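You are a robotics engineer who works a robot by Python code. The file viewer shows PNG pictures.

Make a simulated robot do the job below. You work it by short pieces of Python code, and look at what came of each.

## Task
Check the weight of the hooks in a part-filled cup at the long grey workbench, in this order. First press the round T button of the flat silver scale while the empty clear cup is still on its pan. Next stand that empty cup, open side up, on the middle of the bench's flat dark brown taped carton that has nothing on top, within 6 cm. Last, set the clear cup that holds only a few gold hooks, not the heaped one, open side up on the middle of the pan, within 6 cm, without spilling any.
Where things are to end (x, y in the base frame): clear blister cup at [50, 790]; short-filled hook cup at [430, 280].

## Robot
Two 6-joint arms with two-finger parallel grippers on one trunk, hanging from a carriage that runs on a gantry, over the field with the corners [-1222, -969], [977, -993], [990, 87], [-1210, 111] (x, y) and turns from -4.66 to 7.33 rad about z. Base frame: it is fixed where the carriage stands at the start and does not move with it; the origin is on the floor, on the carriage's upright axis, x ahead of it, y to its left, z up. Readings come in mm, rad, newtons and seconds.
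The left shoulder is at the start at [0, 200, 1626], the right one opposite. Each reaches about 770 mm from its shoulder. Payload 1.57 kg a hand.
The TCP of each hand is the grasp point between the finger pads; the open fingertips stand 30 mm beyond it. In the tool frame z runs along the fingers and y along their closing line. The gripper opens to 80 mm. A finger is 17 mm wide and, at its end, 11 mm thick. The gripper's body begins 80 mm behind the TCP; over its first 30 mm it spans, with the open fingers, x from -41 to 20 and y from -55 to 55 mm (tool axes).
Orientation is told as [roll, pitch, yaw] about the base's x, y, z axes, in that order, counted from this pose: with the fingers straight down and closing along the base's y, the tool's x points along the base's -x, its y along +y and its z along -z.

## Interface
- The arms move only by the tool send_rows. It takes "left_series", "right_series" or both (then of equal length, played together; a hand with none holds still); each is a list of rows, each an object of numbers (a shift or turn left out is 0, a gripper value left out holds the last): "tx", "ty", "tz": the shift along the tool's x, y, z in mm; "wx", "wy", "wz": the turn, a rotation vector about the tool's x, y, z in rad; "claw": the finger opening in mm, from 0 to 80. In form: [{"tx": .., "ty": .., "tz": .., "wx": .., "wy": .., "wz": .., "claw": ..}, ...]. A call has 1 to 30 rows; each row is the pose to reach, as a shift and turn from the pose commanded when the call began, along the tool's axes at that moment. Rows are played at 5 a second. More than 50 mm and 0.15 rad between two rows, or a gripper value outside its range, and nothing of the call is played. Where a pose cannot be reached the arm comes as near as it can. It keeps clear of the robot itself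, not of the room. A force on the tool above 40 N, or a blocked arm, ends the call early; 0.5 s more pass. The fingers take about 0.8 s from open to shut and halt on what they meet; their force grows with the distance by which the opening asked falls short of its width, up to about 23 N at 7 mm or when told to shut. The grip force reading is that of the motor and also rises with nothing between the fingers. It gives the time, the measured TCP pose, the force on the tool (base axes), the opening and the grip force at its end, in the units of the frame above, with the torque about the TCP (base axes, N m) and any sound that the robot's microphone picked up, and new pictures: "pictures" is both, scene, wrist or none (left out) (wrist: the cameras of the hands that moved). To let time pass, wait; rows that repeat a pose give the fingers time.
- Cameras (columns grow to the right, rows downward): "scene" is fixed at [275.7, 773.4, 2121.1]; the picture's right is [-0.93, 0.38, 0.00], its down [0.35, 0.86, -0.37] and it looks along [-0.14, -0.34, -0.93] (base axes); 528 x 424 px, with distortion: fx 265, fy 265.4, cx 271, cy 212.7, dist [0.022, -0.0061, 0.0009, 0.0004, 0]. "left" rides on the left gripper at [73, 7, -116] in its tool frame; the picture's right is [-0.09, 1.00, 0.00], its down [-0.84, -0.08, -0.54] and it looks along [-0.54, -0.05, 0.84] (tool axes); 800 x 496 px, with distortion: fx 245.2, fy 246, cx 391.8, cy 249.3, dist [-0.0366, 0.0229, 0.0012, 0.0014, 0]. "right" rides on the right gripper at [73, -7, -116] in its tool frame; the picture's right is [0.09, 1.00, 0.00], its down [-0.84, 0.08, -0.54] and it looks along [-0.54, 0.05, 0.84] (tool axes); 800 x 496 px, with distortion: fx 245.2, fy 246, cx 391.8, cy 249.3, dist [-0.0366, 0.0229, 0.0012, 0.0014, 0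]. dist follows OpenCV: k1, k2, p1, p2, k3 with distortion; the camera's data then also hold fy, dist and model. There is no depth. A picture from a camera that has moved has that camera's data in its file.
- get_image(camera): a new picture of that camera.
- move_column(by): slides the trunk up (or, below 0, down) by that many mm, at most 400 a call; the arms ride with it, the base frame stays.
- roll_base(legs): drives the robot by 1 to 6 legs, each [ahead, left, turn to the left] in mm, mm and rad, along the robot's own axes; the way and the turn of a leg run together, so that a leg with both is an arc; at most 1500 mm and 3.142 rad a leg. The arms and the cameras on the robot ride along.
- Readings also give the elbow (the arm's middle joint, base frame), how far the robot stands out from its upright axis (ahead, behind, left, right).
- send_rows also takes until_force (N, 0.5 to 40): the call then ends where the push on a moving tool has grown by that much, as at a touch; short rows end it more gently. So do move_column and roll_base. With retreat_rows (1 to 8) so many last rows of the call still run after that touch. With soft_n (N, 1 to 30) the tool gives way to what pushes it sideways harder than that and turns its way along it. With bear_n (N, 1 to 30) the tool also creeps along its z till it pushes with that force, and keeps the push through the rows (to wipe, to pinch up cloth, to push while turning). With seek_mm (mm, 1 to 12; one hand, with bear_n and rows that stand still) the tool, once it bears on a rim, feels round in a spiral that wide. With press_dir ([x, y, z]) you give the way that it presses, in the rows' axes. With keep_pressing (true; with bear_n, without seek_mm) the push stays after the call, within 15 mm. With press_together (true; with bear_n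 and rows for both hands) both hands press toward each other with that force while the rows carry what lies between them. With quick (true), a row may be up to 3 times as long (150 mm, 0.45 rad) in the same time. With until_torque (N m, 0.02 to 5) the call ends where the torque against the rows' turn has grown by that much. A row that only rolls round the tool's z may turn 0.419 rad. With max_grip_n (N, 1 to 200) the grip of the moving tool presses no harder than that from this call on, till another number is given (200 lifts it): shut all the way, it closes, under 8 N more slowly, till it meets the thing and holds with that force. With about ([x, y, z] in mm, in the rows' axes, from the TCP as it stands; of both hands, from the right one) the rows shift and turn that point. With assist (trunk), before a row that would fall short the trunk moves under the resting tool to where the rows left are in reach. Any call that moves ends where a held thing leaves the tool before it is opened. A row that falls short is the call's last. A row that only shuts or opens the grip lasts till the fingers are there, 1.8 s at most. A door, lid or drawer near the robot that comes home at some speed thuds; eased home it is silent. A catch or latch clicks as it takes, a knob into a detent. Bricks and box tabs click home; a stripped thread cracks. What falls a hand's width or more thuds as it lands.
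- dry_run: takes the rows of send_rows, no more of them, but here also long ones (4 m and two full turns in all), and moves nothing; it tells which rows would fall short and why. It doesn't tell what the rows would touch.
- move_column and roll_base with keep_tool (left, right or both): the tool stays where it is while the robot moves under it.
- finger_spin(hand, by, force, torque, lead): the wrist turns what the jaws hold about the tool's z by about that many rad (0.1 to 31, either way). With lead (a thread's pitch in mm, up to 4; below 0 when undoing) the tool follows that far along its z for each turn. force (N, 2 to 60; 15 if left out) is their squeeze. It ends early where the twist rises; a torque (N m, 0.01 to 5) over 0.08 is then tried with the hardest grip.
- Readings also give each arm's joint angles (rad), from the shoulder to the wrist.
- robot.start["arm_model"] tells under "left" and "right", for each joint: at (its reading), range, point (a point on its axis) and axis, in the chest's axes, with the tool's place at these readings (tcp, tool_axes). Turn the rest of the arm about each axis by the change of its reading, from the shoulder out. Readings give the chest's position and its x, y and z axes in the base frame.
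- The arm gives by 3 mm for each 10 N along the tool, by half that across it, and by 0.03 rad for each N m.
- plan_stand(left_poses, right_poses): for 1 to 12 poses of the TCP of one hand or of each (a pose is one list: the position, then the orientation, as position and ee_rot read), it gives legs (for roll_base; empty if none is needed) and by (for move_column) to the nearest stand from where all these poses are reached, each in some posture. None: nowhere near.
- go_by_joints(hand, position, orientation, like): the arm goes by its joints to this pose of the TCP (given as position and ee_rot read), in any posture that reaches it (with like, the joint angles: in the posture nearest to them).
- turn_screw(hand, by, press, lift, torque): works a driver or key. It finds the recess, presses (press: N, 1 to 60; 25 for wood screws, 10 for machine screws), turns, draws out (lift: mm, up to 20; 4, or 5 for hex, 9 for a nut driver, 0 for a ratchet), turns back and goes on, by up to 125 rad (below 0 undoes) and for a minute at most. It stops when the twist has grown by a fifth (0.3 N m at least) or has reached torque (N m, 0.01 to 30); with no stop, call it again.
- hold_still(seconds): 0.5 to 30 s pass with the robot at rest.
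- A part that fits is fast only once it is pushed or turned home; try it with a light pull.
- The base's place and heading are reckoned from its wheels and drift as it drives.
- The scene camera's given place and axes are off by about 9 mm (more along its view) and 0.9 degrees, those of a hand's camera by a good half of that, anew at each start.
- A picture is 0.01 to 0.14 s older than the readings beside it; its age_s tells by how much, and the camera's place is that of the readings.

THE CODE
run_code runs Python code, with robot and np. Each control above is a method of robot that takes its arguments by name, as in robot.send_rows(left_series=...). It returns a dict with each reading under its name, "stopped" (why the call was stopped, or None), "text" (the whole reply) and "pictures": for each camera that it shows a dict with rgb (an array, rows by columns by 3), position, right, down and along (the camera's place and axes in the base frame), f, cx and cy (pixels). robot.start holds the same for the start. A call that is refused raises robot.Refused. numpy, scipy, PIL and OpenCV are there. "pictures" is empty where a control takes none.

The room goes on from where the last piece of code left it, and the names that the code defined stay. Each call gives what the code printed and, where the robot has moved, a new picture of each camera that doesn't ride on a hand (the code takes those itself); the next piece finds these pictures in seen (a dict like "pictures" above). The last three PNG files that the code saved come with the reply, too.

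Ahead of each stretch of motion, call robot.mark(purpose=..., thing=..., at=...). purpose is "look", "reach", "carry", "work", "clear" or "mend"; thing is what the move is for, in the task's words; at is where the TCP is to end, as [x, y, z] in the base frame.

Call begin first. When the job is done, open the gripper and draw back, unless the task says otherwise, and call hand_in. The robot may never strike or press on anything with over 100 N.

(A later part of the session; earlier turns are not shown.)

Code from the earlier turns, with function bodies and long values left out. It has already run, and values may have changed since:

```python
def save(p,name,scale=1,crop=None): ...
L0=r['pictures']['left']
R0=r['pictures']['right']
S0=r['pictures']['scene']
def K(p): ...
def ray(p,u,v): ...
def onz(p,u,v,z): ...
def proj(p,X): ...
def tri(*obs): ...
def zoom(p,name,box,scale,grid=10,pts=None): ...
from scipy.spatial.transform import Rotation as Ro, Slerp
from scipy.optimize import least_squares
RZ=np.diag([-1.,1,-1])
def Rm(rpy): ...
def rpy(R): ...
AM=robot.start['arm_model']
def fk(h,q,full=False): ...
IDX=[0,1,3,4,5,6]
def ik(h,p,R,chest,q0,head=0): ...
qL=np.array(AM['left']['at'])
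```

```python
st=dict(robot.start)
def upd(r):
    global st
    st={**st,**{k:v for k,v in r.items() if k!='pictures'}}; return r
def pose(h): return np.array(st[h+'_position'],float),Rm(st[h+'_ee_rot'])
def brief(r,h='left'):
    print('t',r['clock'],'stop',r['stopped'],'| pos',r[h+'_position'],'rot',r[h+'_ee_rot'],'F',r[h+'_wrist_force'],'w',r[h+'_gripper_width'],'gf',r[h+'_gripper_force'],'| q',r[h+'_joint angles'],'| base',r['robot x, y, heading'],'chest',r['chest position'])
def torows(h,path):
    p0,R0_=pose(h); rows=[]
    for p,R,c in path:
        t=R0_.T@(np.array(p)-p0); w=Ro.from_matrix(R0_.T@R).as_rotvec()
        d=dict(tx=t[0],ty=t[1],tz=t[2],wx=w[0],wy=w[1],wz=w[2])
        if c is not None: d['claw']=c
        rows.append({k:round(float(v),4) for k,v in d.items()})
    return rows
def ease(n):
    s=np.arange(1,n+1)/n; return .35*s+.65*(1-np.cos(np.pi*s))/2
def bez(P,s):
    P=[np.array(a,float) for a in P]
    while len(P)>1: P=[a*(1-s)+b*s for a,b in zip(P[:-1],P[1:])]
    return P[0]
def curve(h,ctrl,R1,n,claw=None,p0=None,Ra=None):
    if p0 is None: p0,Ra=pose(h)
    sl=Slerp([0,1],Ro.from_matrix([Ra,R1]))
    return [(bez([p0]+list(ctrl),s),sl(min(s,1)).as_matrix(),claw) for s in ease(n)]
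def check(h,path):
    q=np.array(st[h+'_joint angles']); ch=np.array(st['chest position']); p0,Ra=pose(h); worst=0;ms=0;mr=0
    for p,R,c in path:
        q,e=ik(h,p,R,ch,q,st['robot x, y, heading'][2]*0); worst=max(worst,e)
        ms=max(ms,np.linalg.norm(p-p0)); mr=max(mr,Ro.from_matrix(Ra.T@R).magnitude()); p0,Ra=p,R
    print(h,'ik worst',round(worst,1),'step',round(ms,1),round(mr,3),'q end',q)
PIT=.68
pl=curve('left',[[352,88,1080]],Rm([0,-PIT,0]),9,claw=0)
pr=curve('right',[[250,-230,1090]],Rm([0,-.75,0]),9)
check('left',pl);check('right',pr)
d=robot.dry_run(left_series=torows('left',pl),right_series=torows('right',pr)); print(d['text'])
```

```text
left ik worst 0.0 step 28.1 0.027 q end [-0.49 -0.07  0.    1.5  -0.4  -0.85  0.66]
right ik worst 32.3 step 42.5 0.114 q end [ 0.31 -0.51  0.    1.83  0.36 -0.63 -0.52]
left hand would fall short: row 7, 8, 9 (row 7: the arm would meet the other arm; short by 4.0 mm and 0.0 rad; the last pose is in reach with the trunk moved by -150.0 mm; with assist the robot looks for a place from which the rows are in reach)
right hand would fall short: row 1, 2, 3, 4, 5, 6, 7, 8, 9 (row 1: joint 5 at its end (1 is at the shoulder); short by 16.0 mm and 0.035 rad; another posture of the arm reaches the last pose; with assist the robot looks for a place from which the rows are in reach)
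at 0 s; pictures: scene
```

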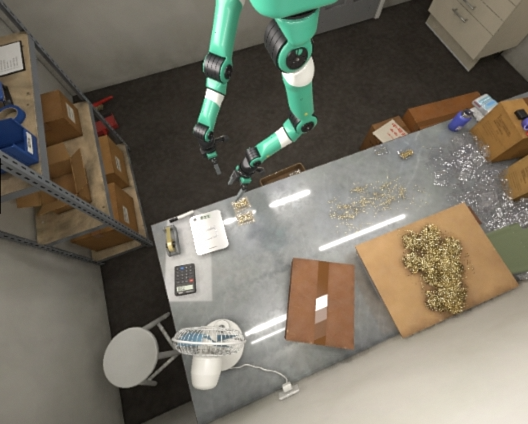

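```python
def jcurve(h,q1,n,claw=None,ss=None):
    q0=np.array(st[h+'_joint angles']); ch=np.array(st['chest position']); out=[]
    p0,Ra=pose(h); a0,T0=fk(h,q0); off=p0-(a0+ch)
    for s in (ease(n) if ss is None else ss):
        a,T=fk(h,q0+(np.array(q1)-q0)*s); out.append((a+ch+off,T,claw))
    return out
pr=jcurve('right',[0.05,-.45,0,1.75,0,-.6,0],10)
pl=curve('left',[[290,199,1030],[352,88,1080]],Rm([0,-PIT,0]),10,claw=0)
check('left',pl);check('right',pr)
print([ (a.round(),b.round()) for (a,_,_),(b,_,_) in zip(pl,pr)])
d=robot.dry_run(left_series=torows('left',pl),right_series=torows('right',pr)); print(d['text'])
```

```text
left ik worst 0.0 step 27.3 0.025 q end [-0.49 -0.07  0.    1.5  -0.4  -0.85  0.66]
right ik worst 0.0 step 38.5 0.103 q end [ 0.06 -0.45  0.    1.76  0.01 -0.61 -0.01]
[(array([ 236.,  199., 1000.]), array([280.,  22., 992.])), (array([ 246.,  197., 1006.]), array([291.,   2., 985.])), (array([ 259.,  193., 1013.]), array([300., -25., 979.])), (array([ 274.,  184., 1023.]), array([306., -59., 978.])), (array([ 290.,  171., 1034.]), array([306., -95., 984.])), (array([ 307.,  154., 1046.]), array([ 300., -131.,  998.])), (array([ 322.,  135., 1057.]), array([ 290., -162., 1017.])), (array([ 336.,  115., 1067.]), array([ 278., -186., 1039.])), (array([ 346.,   99., 1075.]), array([ 268., -203., 1059.])), (array([ 352.,   88., 1080.]), array([ 261., -213., 1072.]))]
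every row is in reach
at 0 s; pictures: scene
```

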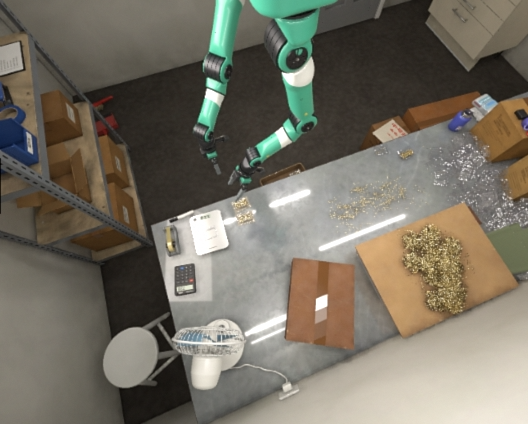

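```python
robot.mark(purpose='reach',thing='round T button of the scale',at=[452,168,860])
r=upd(robot.send_rows(left_series=torows('left',pl),right_series=torows('right',pr),pictures='wrist')); brief(r); brief(r,'right')
L1=r['pictures']['left'];R1=r['pictures']['right']
r=upd(robot.roll_base(legs=[[100,80,0]])); brief(r)
L2=robot.get_image(camera='left')['pictures']['left']
r=upd(robot.move_column(by=-220)); brief(r); brief(r,'right')
L3=robot.get_image(camera='left')['pictures']['left']
R3=robot.get_image(camera='right')['pictures']['right']
save(L2,'a.png',2);save(L3,'b.png',2);save(R3,'c.png',2)
```

```text
t 2.6 stop None | pos [351.4, 88.1, 1078.1] rot [-0.001, -0.679, 0.003] F [-0.5, 0.1, 0.4] w 0.0 gf 18.1 | q [-0.49, -0.077, 0.0, 1.503, -0.408, -0.848, 0.672] | base [-0.0, 0.7, -0.006] chest [-1.4, 0.5, 1625.1]
t 2.6 stop None | pos [260.7, -213.0, 1072.3] rot [0.002, -0.702, -0.054] F [-0.8, 0.5, 0.4] w 80.0 gf 0.0 | q [0.052, -0.45, 0.0, 1.756, 0.003, -0.602, -0.002] | base [-0.0, 0.7, -0.006] chest [-1.4, 0.5, 1625.1]
t 4.1 stop None | pos [451.0, 165.7, 1080.0] rot [-0.001, -0.679, 0.003] F [0.4, -0.3, -0.2] w 0.0 gf 18.3 | q [-0.489, -0.079, 0.0, 1.503, -0.405, -0.846, 0.67] | base [103.2, 80.8, 0.004] chest [100.0, 78.9, 1626.9]
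t 7.3 stop None | pos [451.1, 167.0, 858.7] rot [-0.001, -0.679, 0.003] F [-0.1, 0.6, -0.2] w 0.0 gf 18.6 | q [-0.489, -0.077, 0.0, 1.494, -0.408, -0.84, 0.674] | base [103.6, 81.1, 0.004] chest [101.1, 78.8, 1407.6]
t 7.3 stop None | pos [361.5, -134.0, 853.2] rot [0.004, -0.705, -0.054] F [0.6, -0.7, -1.0] w 80.0 gf 0.1 | q [0.052, -0.449, 0.0, 1.745, 0.003, -0.593, -0.002] | base [103.6, 81.1, 0.004] chest [101.1, 78.8, 1407.6]
at 7 s; pictures: scene, a.png, b.png, c.png
```

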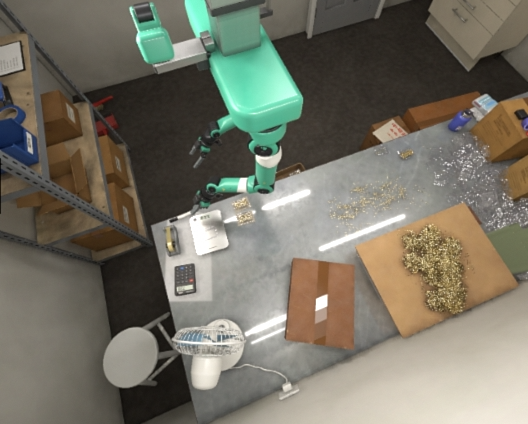

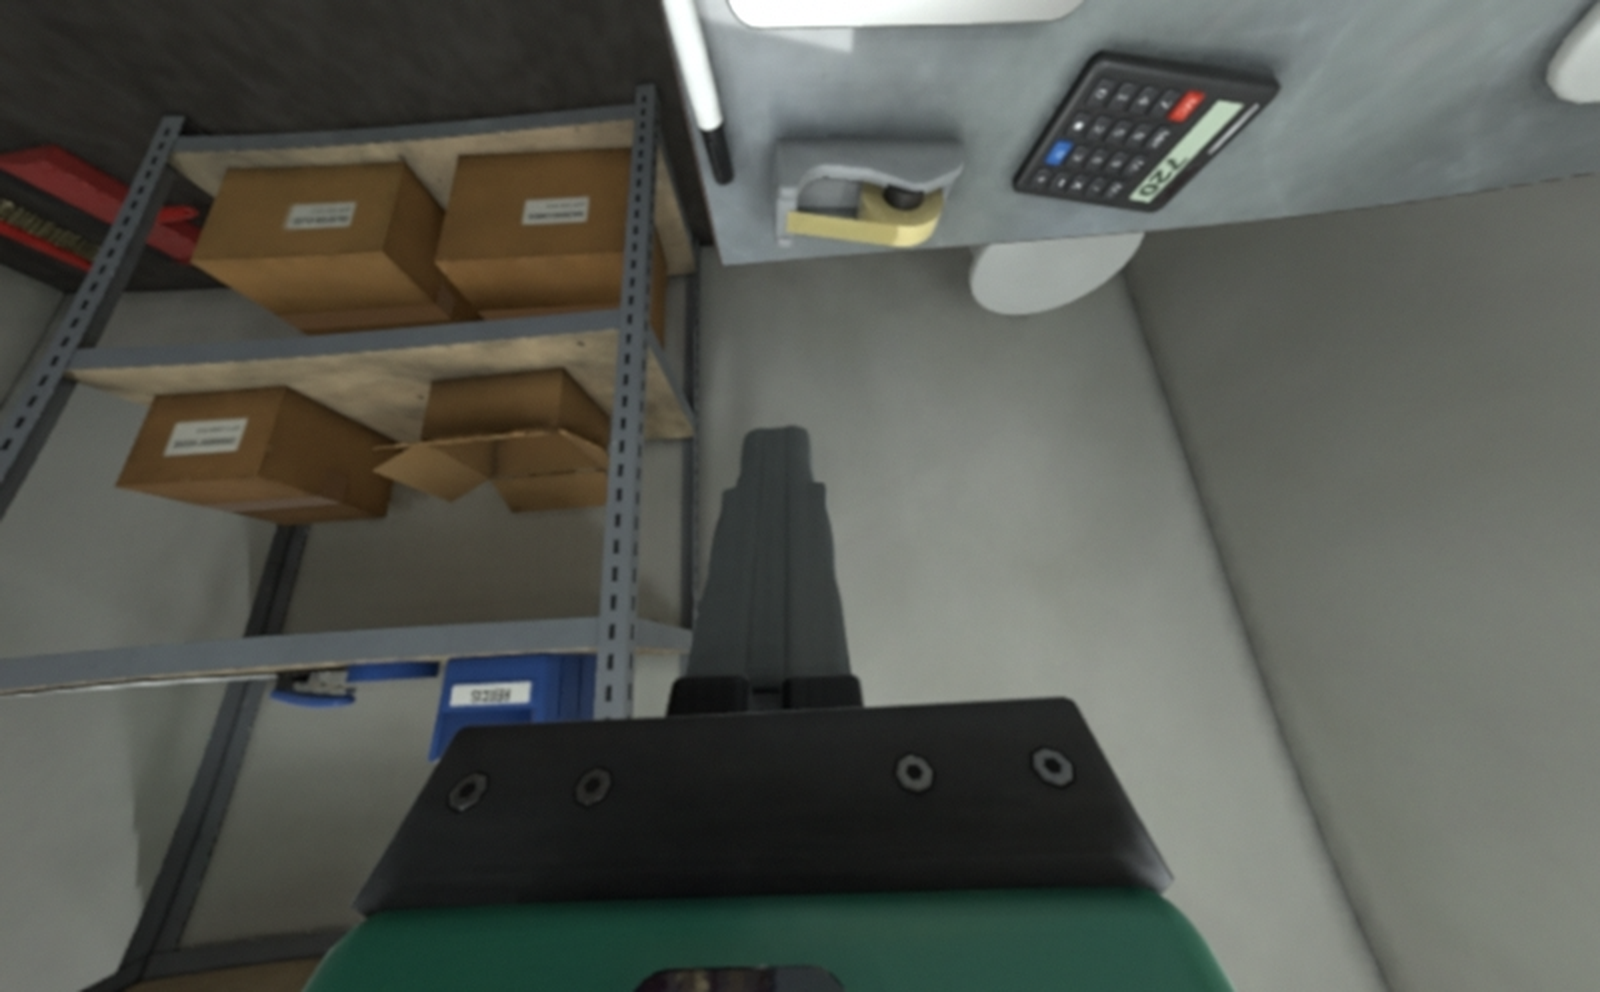

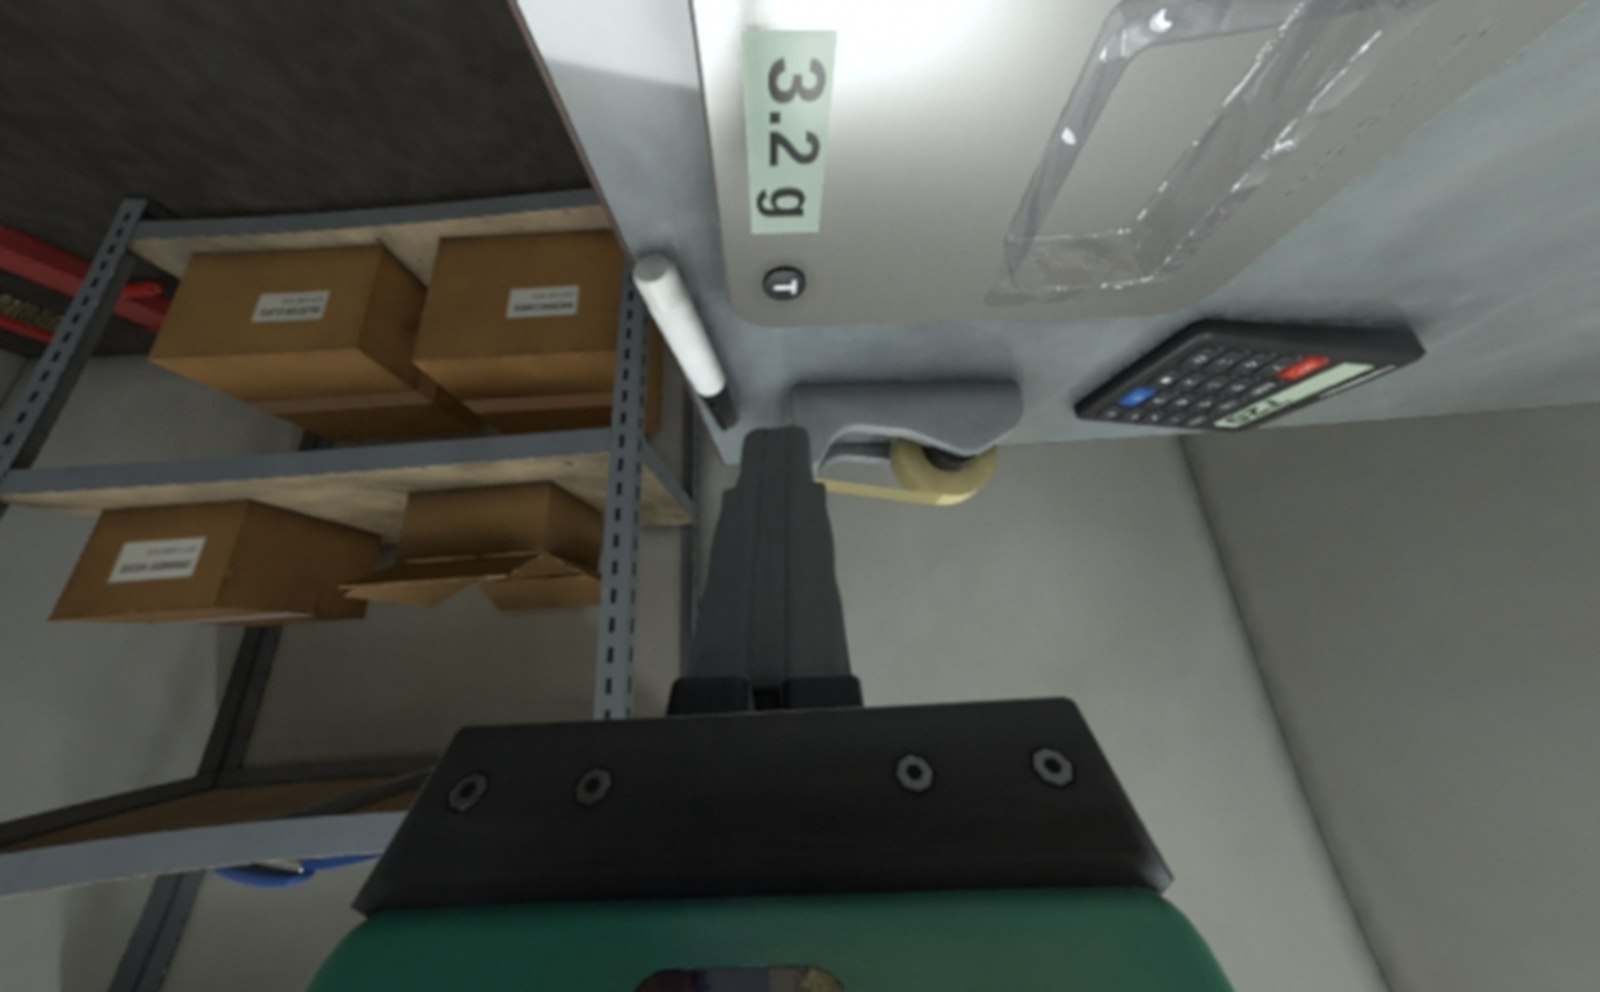

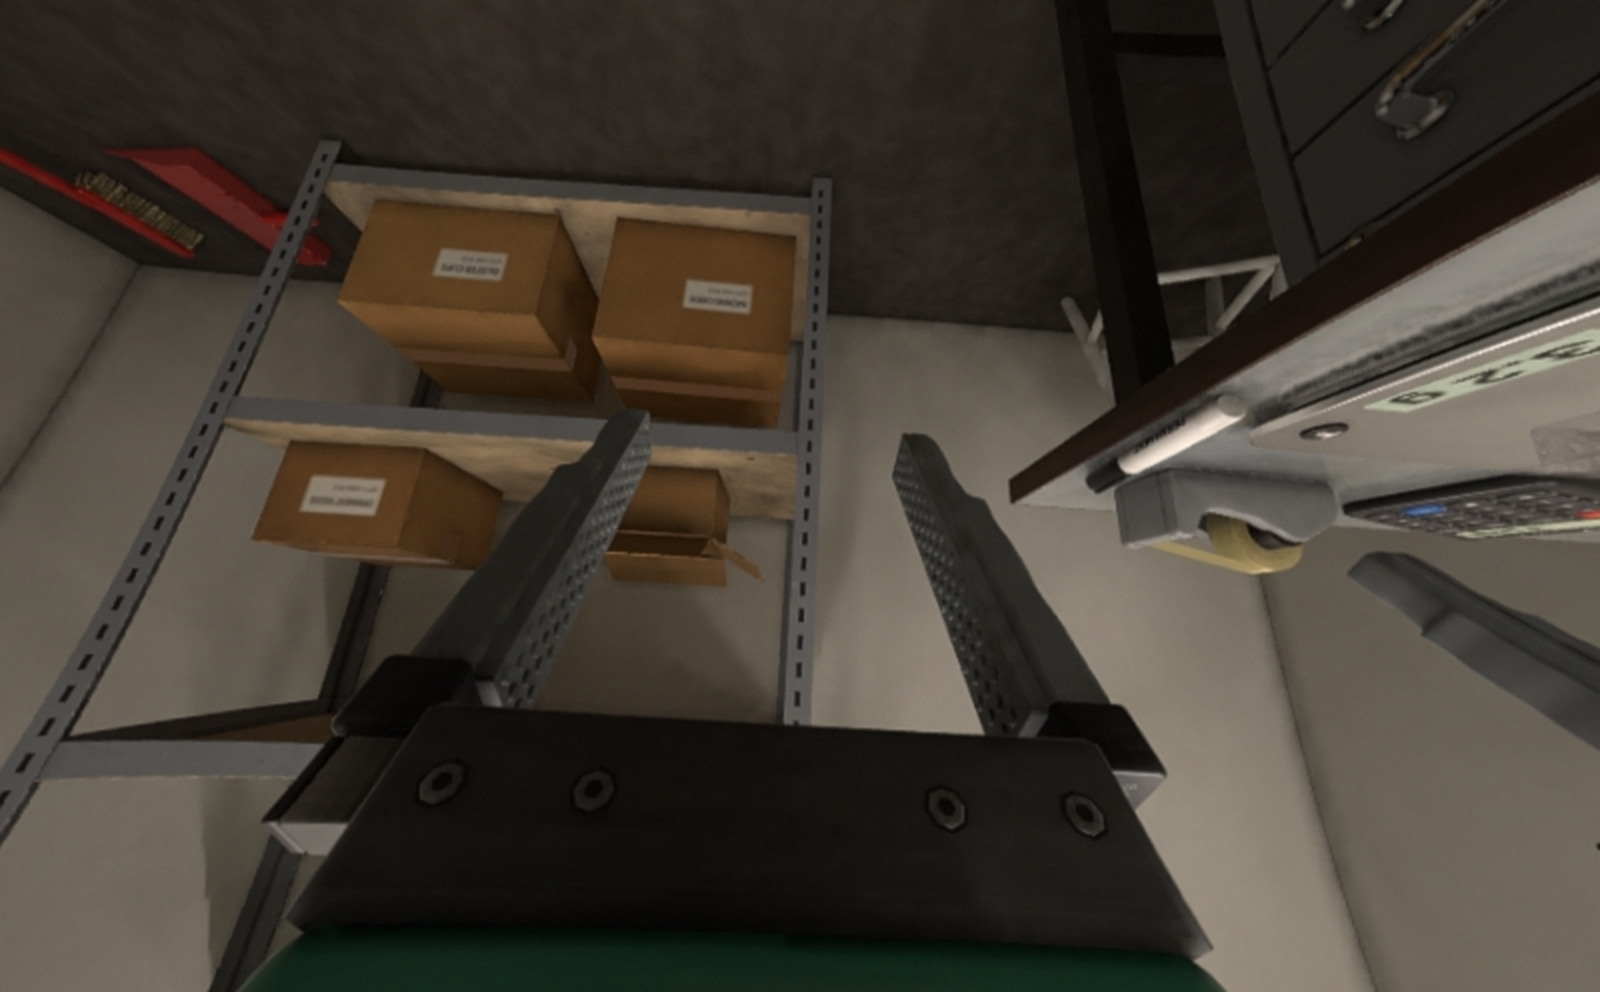

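```python
print('btn',tri((L3,392,142.5),(R3,662,215.5)),tri((L3,392,142.5),(L0,381.8,203.7),(R0,453.8,277.2)),tri((L3,392,142.5),(R3,662,215.5),(L0,381.8,203.7),(R0,453.8,277.2)))
p,R=pose('left')
tips=np.array([p+R@np.array(a) for a in [(8.5,0,30),(8.5,11,30),(8.5,-11,30),(-8.5,0,30),(0,0,30)]])
print(tips,proj(L3,tips),proj(R3,tips))
print('calc red',tri((L2,593,52.5),(L3,652,183.5)),tri((L2,593,52.5),(L3,652,183.5),(L0,517.5,222.5)))
print('calc blue',tri((L2,529.5,76.5),(L3,568,198)),tri((L2,529.5,76.5),(L3,568,198),(L0,481,229.5)))
print('table corner',tri((L2,361,132),(L3,363,232)),tri((L2,361,132),(L3,363,232),(L0,368,253),(R3,505,251.5),(R0,403,344)))
zoom(L3,'a.png',(350,110,440,250),9,pts=proj(L3,tips))
zoom(R3,'b.png',(620,190,800,320),8,pts=proj(R3,tips))
zoom(L3,'c.png',(480,0,740,170),6)
```

```text
btn (array([481.3, 171.9, 758.7]), [2.7, 2.7]) (array([479. , 169.3, 761.1]), [3.2, 0.6, 3.2]) (array([479.3, 169.6, 759.6]), [3.7, 2.6, 1.5, 2.6])
[[463.33 167.01 830.02]
 [463.3  178.01 830.01]
 [463.35 156.01 830.02]
 [476.56 167.05 840.69]
 [469.94 167.03 835.35]] [[389.53 207.99]
 [406.63 206.48]
 [372.55 209.5 ]
 [391.98 231.2 ]
 [390.79 219.92]] [[696.78 276.31]
 [709.38 277.13]
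 [684.5  275.51]
 [683.35 288.95]
 [689.9  282.76]]
calc red (array([587.6, 466.6, 761.3]), [0.1, 0.1]) (array([586.8, 465.5, 761.5]), [0.8, 0.4, 1.1])
calc blue (array([617.2, 393. , 755.6]), [0.4, 0.4]) (array([616.6, 392.3, 755. ]), [1.3, 0.9, 2.0])
table corner (array([711.8, 105.6, 740.4]), [0.7, 0.7]) (array([715.7, 103.5, 736.4]), [0.7, 3.0, 2.8, 2.2, 3.0])
at 7 s; pictures: a.png, b.png, c.png
```

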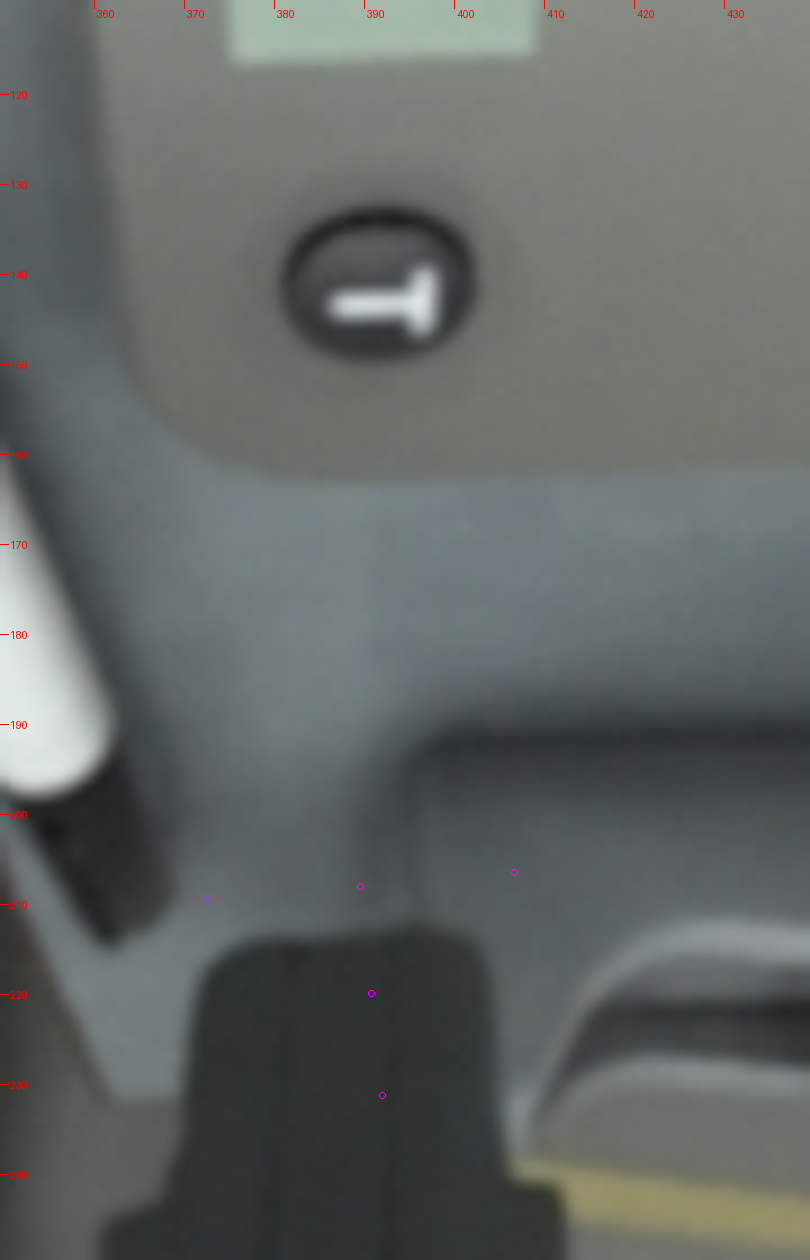

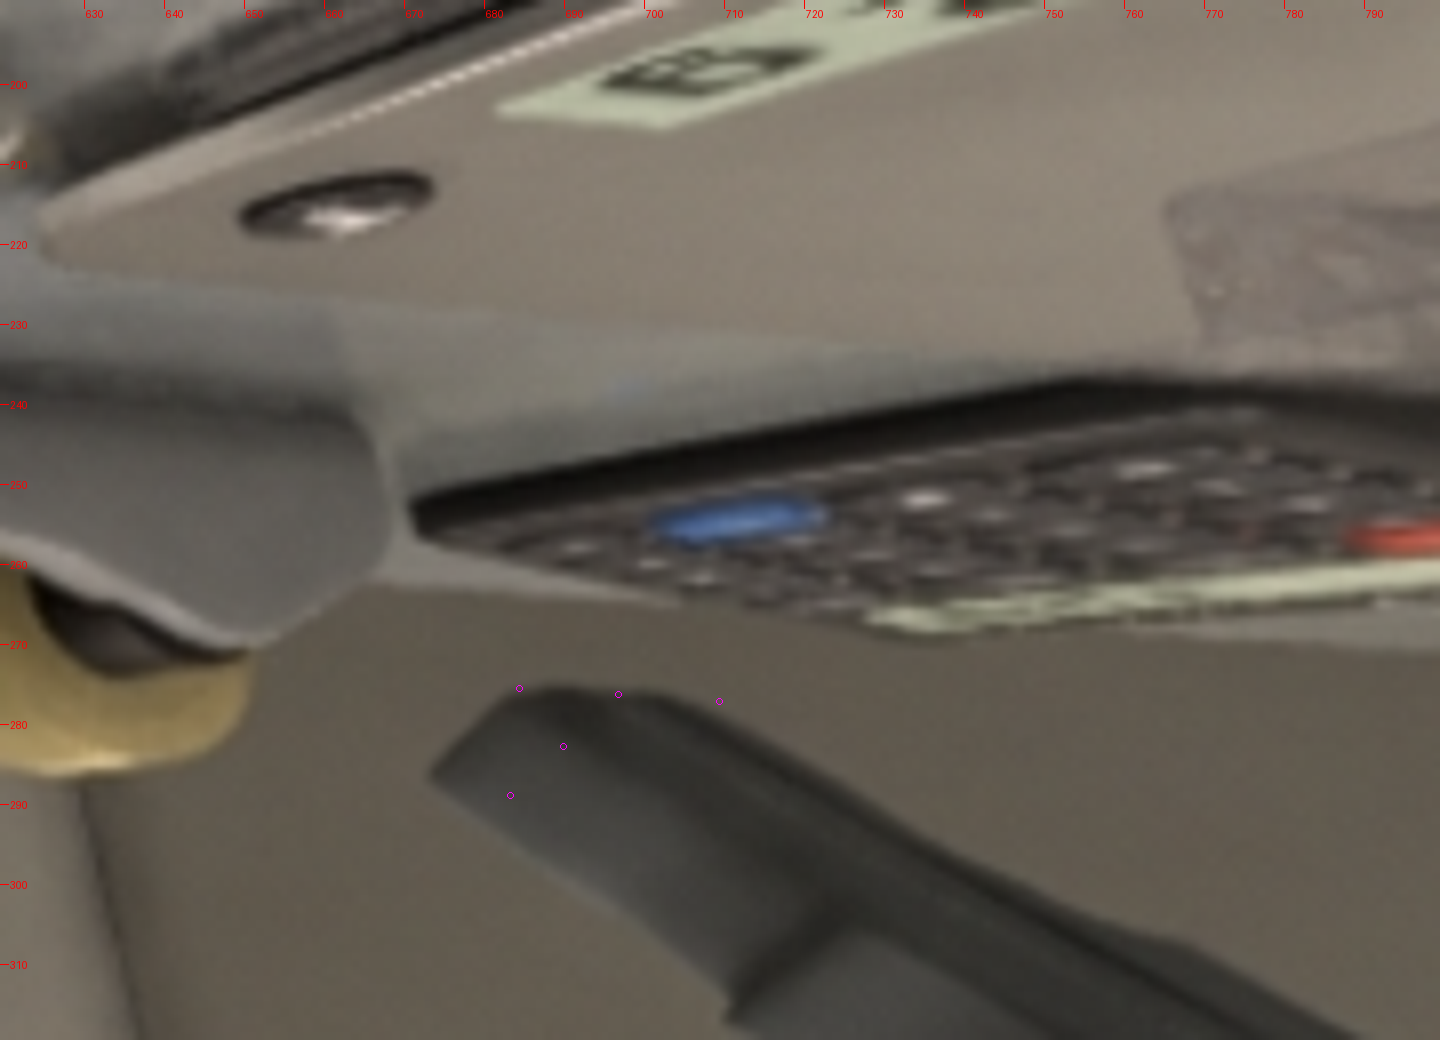

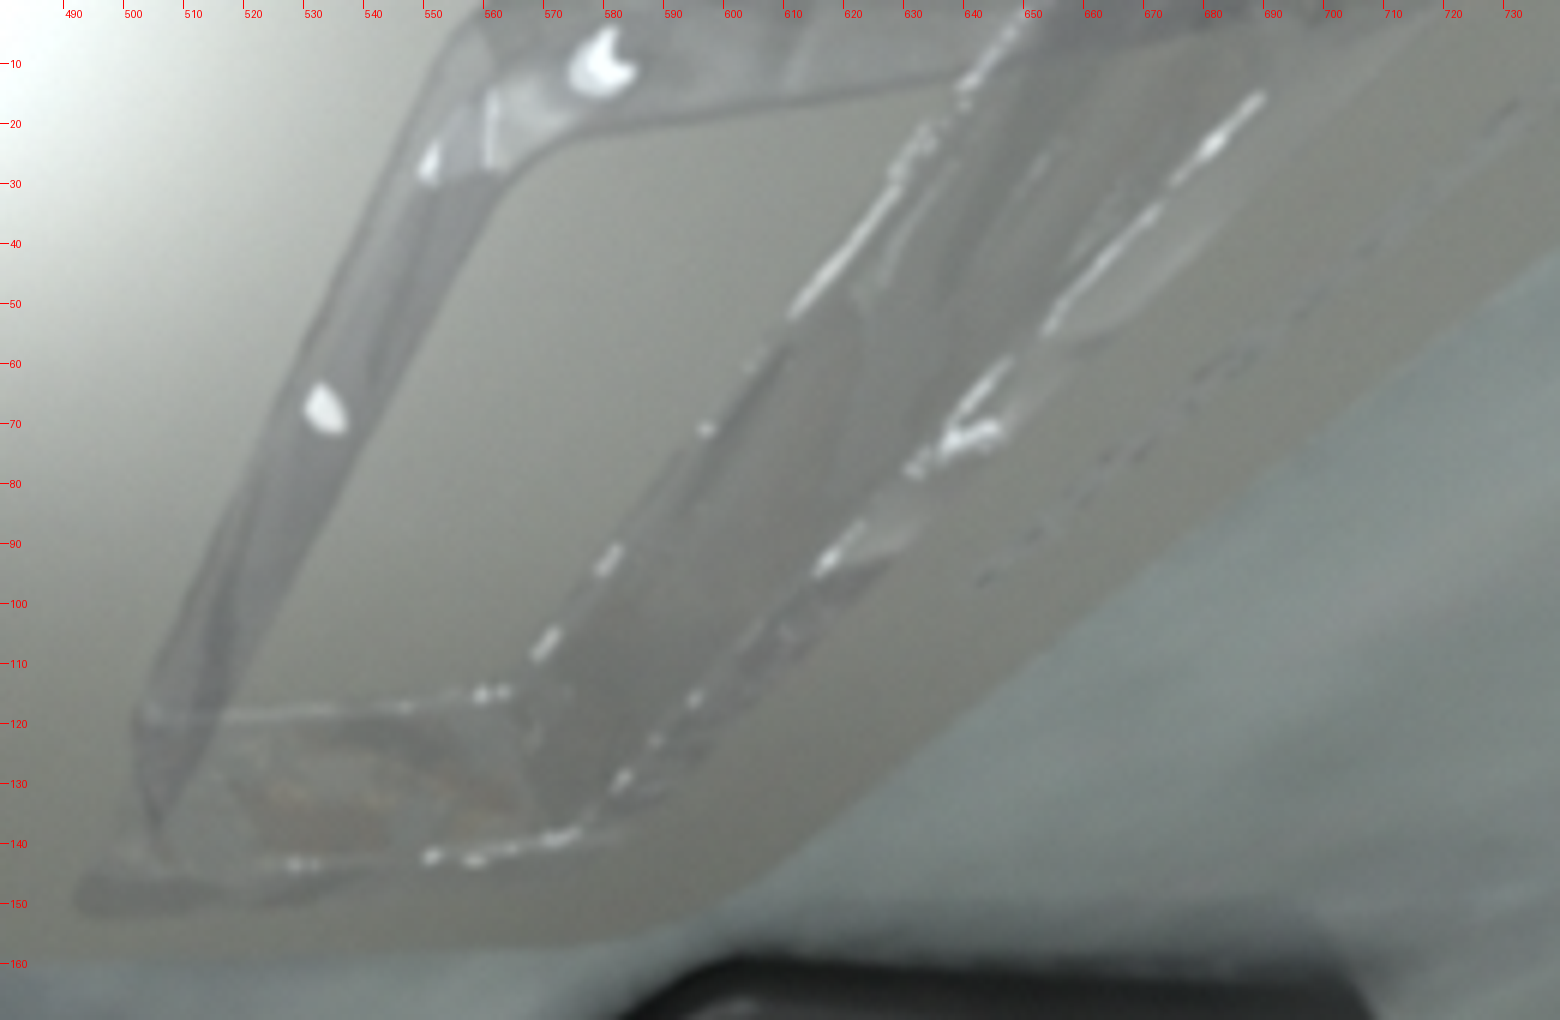

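```python
robot.mark(purpose='reach',thing='round T button of the scale',at=[467,172,803])
pl=curve('left',[[466,172,835],[466.5,172,803]],Rm([0,-PIT,0]),4)
check('left',pl)
r=upd(robot.send_rows(left_series=torows('left',pl),pictures='wrist')); brief(r)
L4=r['pictures']['left']; R4=robot.get_image(camera='right')['pictures']['right']
p,R=pose('left')
tips=np.array([p+R@np.array(a) for a in [(8.5,0,30),(8.5,11,30),(8.5,-11,30),(-8.5,0,30),(0,0,30)]])
print(tips)
zoom(L4,'a.png',(340,150,450,250),10,pts=proj(L4,tips))
zoom(R4,'b.png',(620,190,740,270),10,pts=proj(R4,tips))
save(L4,'c.png',2)
```

```text
left ik worst 0.0 step 18.9 0.001 q end [-0.44  0.05  0.    1.09 -0.52 -0.57  0.81]
t 8.6 stop None | pos [467.1, 171.3, 804.9] rot [-0.001, -0.682, -0.001] F [0.5, 0.9, 0.2] w 0.0 gf 18.4 | q [-0.447, 0.052, 0.0, 1.089, -0.527, -0.574, 0.812] | base [103.6, 81.1, 0.004] chest [101.2, 78.8, 1407.6]
[[479.41 171.26 776.25]
 [479.43 182.26 776.24]
 [479.39 160.26 776.26]
 [492.61 171.24 786.97]
 [486.01 171.25 781.61]]
at 9 s; pictures: scene, a.png, b.png, c.png
```

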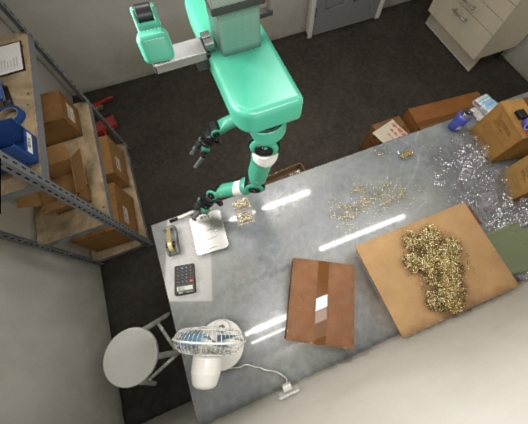

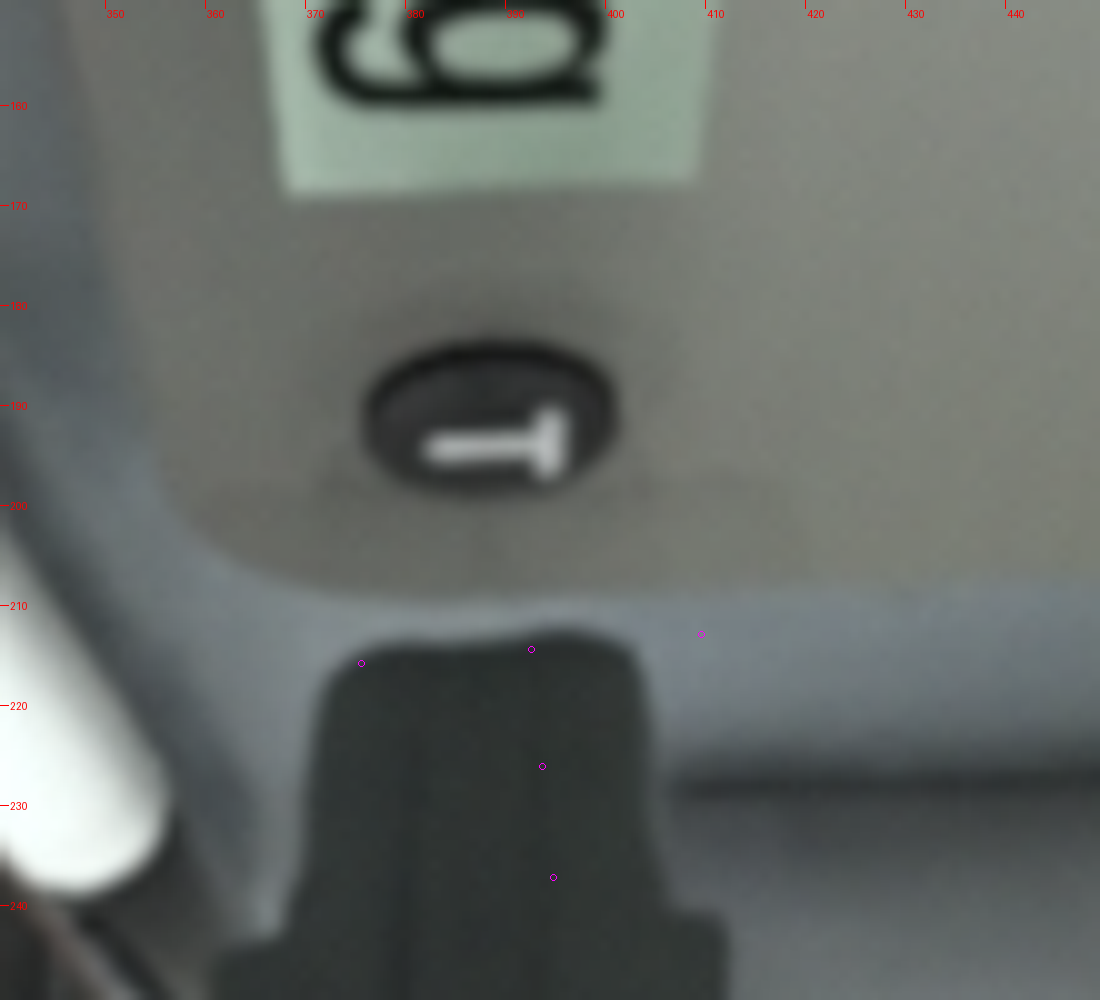

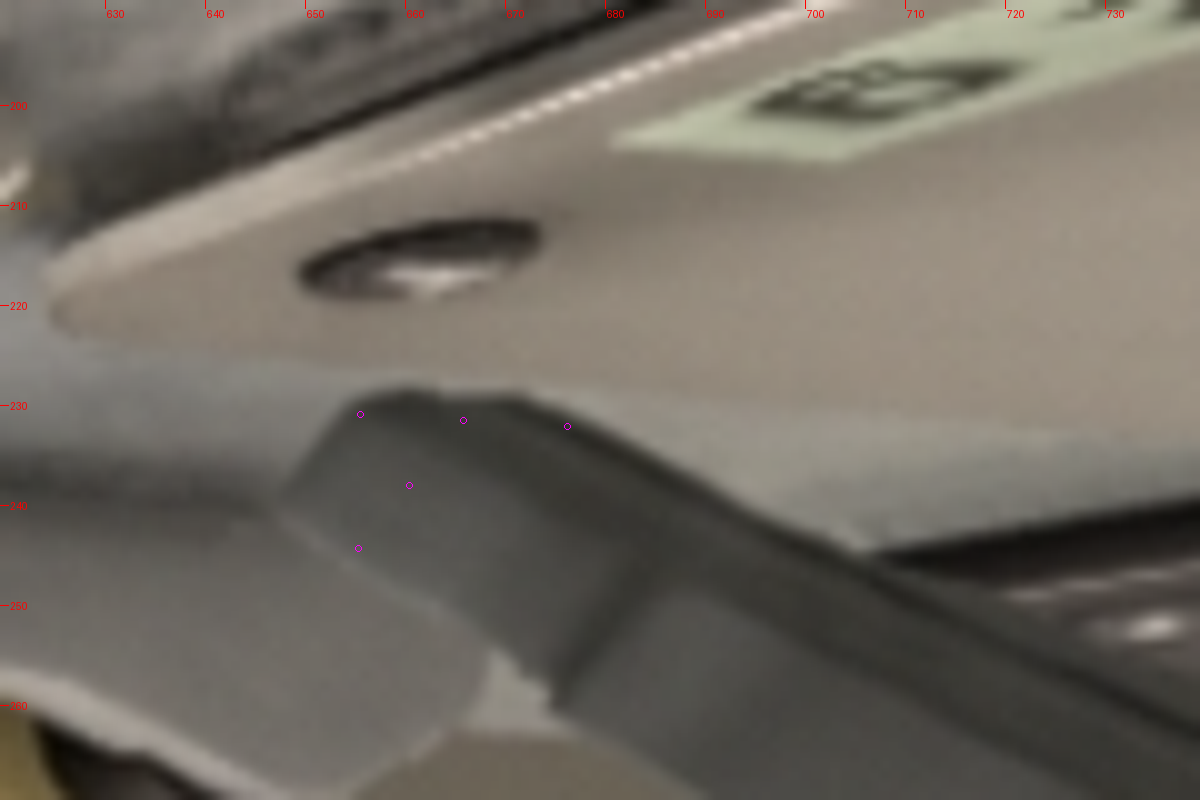

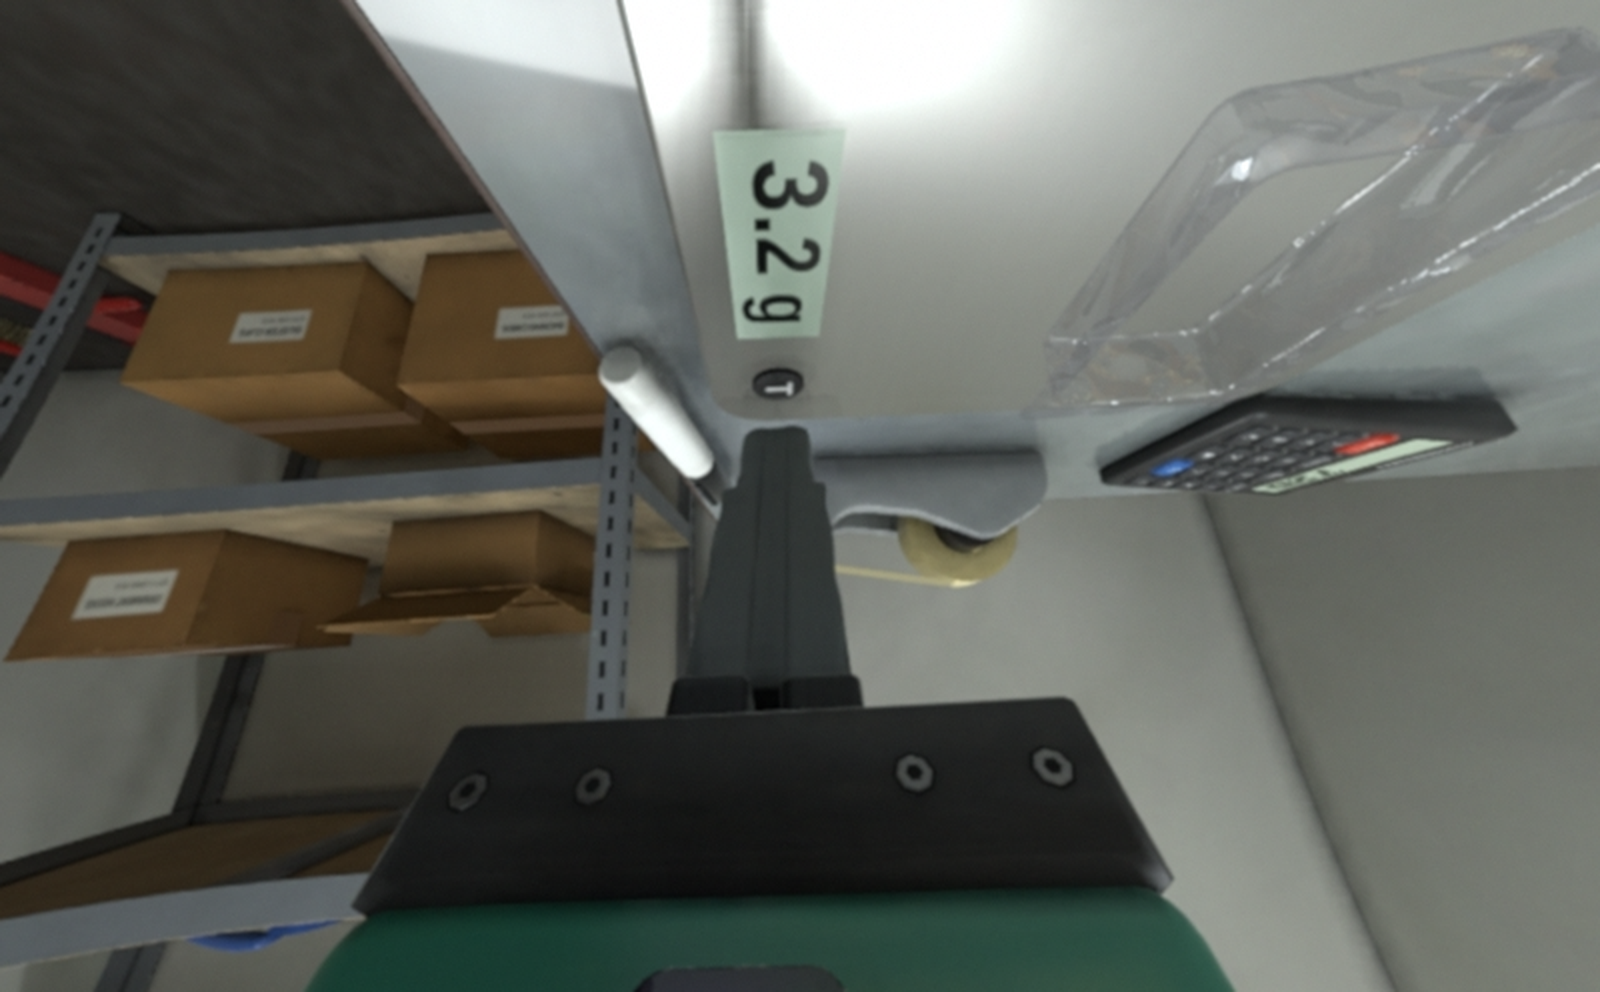

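```python
a=tri((L4,386.7,213),(R4,663.5,229)); b=tri((L4,388.8,193.8),(R4,662,217)); print(a,b,b[0]-a[0])
for P in (L4,):
    p,R=pose('left'); print(R.T@(P['position']-p), R.T@P['along'],R.T@P['right'])
print(tri((L4,388.8,193.8),(L3,392,143.2),(L0,381.8,203.7)))
```

```text
(array([478.1, 167.6, 774.7]), [0.7, 0.7]) (array([478.2, 169.7, 760.4]), [1.1, 1.1]) [  0.1   2.1 -14.3]
[  74.9     5.25 -114.8 ] [-0.54 -0.05  0.84] [-0.09  1.   -0.  ]
(array([485.2, 169.6, 757.7]), [0.4, 2.1, 1.6])
at 9 s; pictures: none, as the robot has not moved
```

```python
p,R=pose('left'); R=Rm([0,-PIT,0])
robot.mark(purpose='work',thing='round T button of the scale',at=[467,173,789])
dz=[-5,-9,-11.5,-13,-14,-15,-16,-17,-18,-19,-20]
pl=[(p+np.array([0,2,z]),R,None) for z in dz]+[(p+np.array([-2,2,2]),R,None),(p+np.array([-8,4,24]),R,None)]
check('left',pl)
r=upd(robot.send_rows(left_series=torows('left',pl),until_force=5,retreat_rows=2,pictures='wrist')); print(r['text'])
L5=r['pictures']['left']; save(L5,'a.png',2)
```

```text
left ik worst 0.0 step 22.9 0.003 q end [-0.44 -0.03  0.    1.31 -0.44 -0.69  0.7 ]
clock: 12.2
left_position: [458.4, 176.1, 832.6]
left_ee_rot: [0.001, -0.679, 0.001]
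left_wrist_force: [1.3, -0.6, 0.0]
left_moment: [0.0, 0.02, 0.05]
left_gripper_width: 0.0
left_gripper_force: 18.7
left_joint angles: [-0.443, -0.037, 0.0, 1.33, -0.426, -0.709, 0.686]
left_elbow: [121.9, 267.6, 1102.5]
right_position: [361.5, -134.1, 853.1]
right_ee_rot: [0.004, -0.703, -0.054]
right_wrist_force: [-0.3, -0.6, -0.8]
right_moment: [-0.02, 0.01, 0.03]
right_gripper_width: 80.0
right_gripper_force: 0.1
right_joint angles: [0.052, -0.449, 0.0, 1.745, 0.005, -0.593, -0.003]
right_elbow: [0.1, -113.1, 1119.5]
left joints allow a turn about the tool's z of: [3.665, -2.269]
a touch in row 11; it went on from row 12
trunk travel left (down, up): [-407.0, 229.0]
robot x, y, heading: [103.6, 81.1, 0.004]
stands out: [383.0, 158.0, 284.0, 268.0]
chest position: [101.2, 78.8, 1407.6]
chest axes: [[1.0, 0.0006, 0.0001], [-0.0006, 1.0, 0.0], [-0.0001, 0.0, 1.0]]
heard: click
at 12 s; pictures: scene, a.png
```

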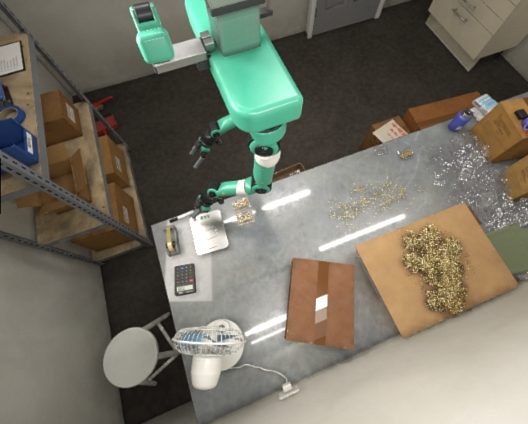

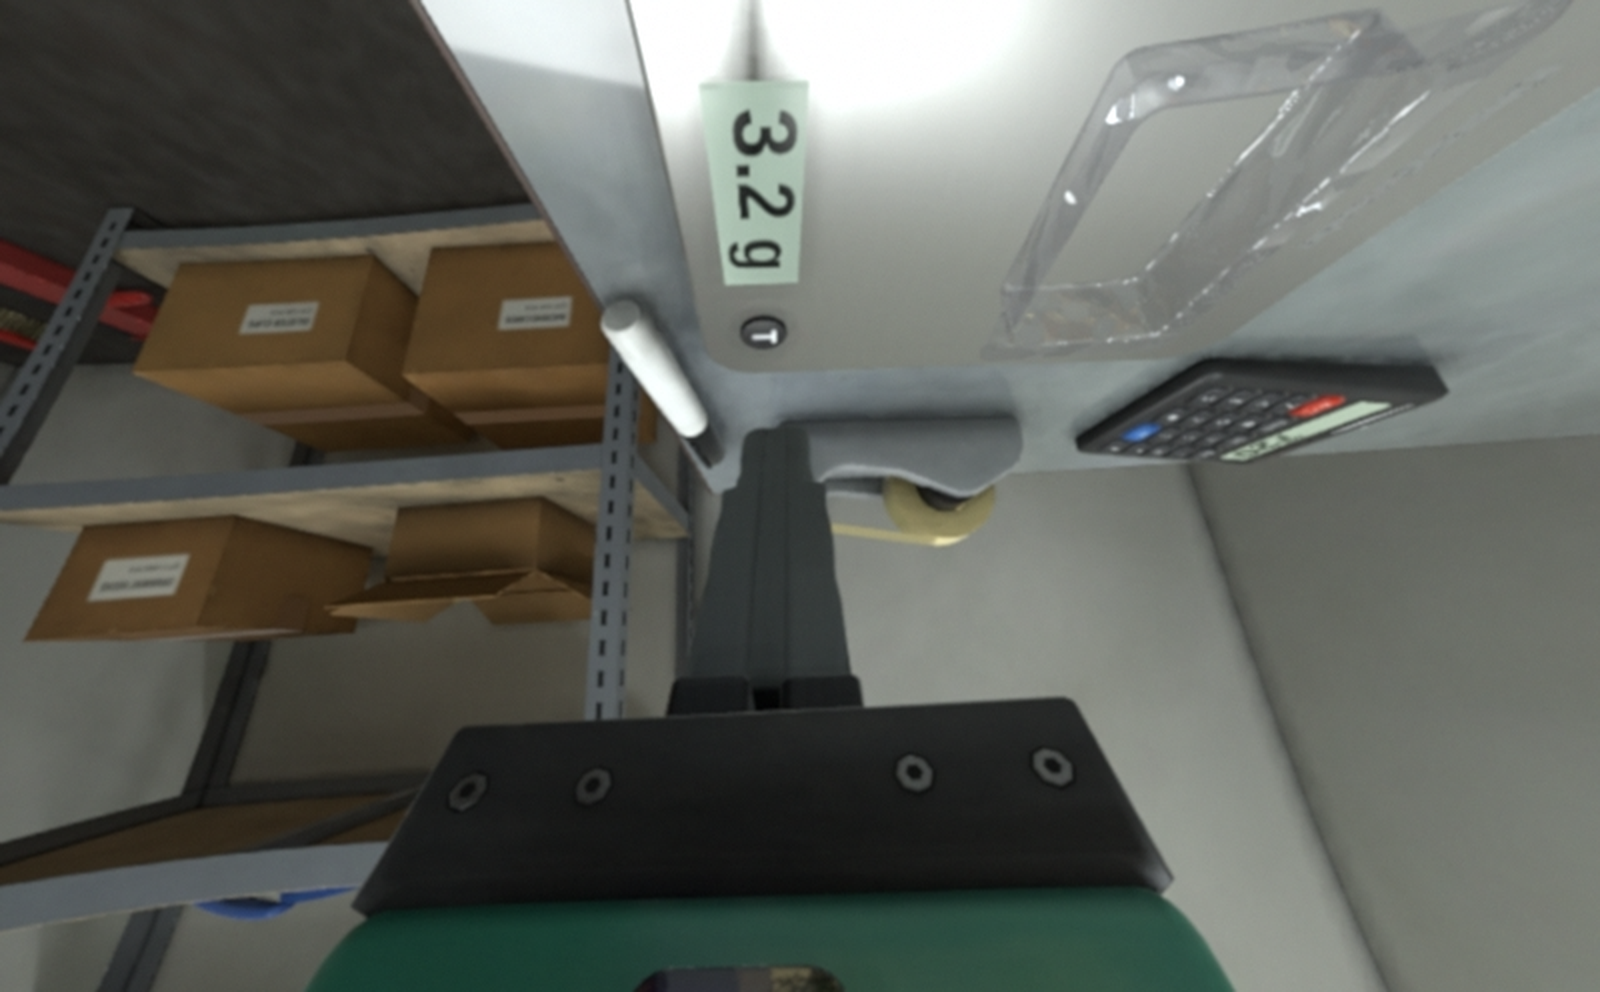

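```python
import time
time.sleep(1.5)
r=robot.get_image(camera='left'); print(r.get('clock'), r['text'][:300]); L5b=r['pictures']['left']; zoom(L5b,'a.png',(320,20,460,220),5)
zoom(L5,'b.png',(480,0,800,200),5)
```

```text
None taken
at 12 s; pictures: a.png, b.png
```

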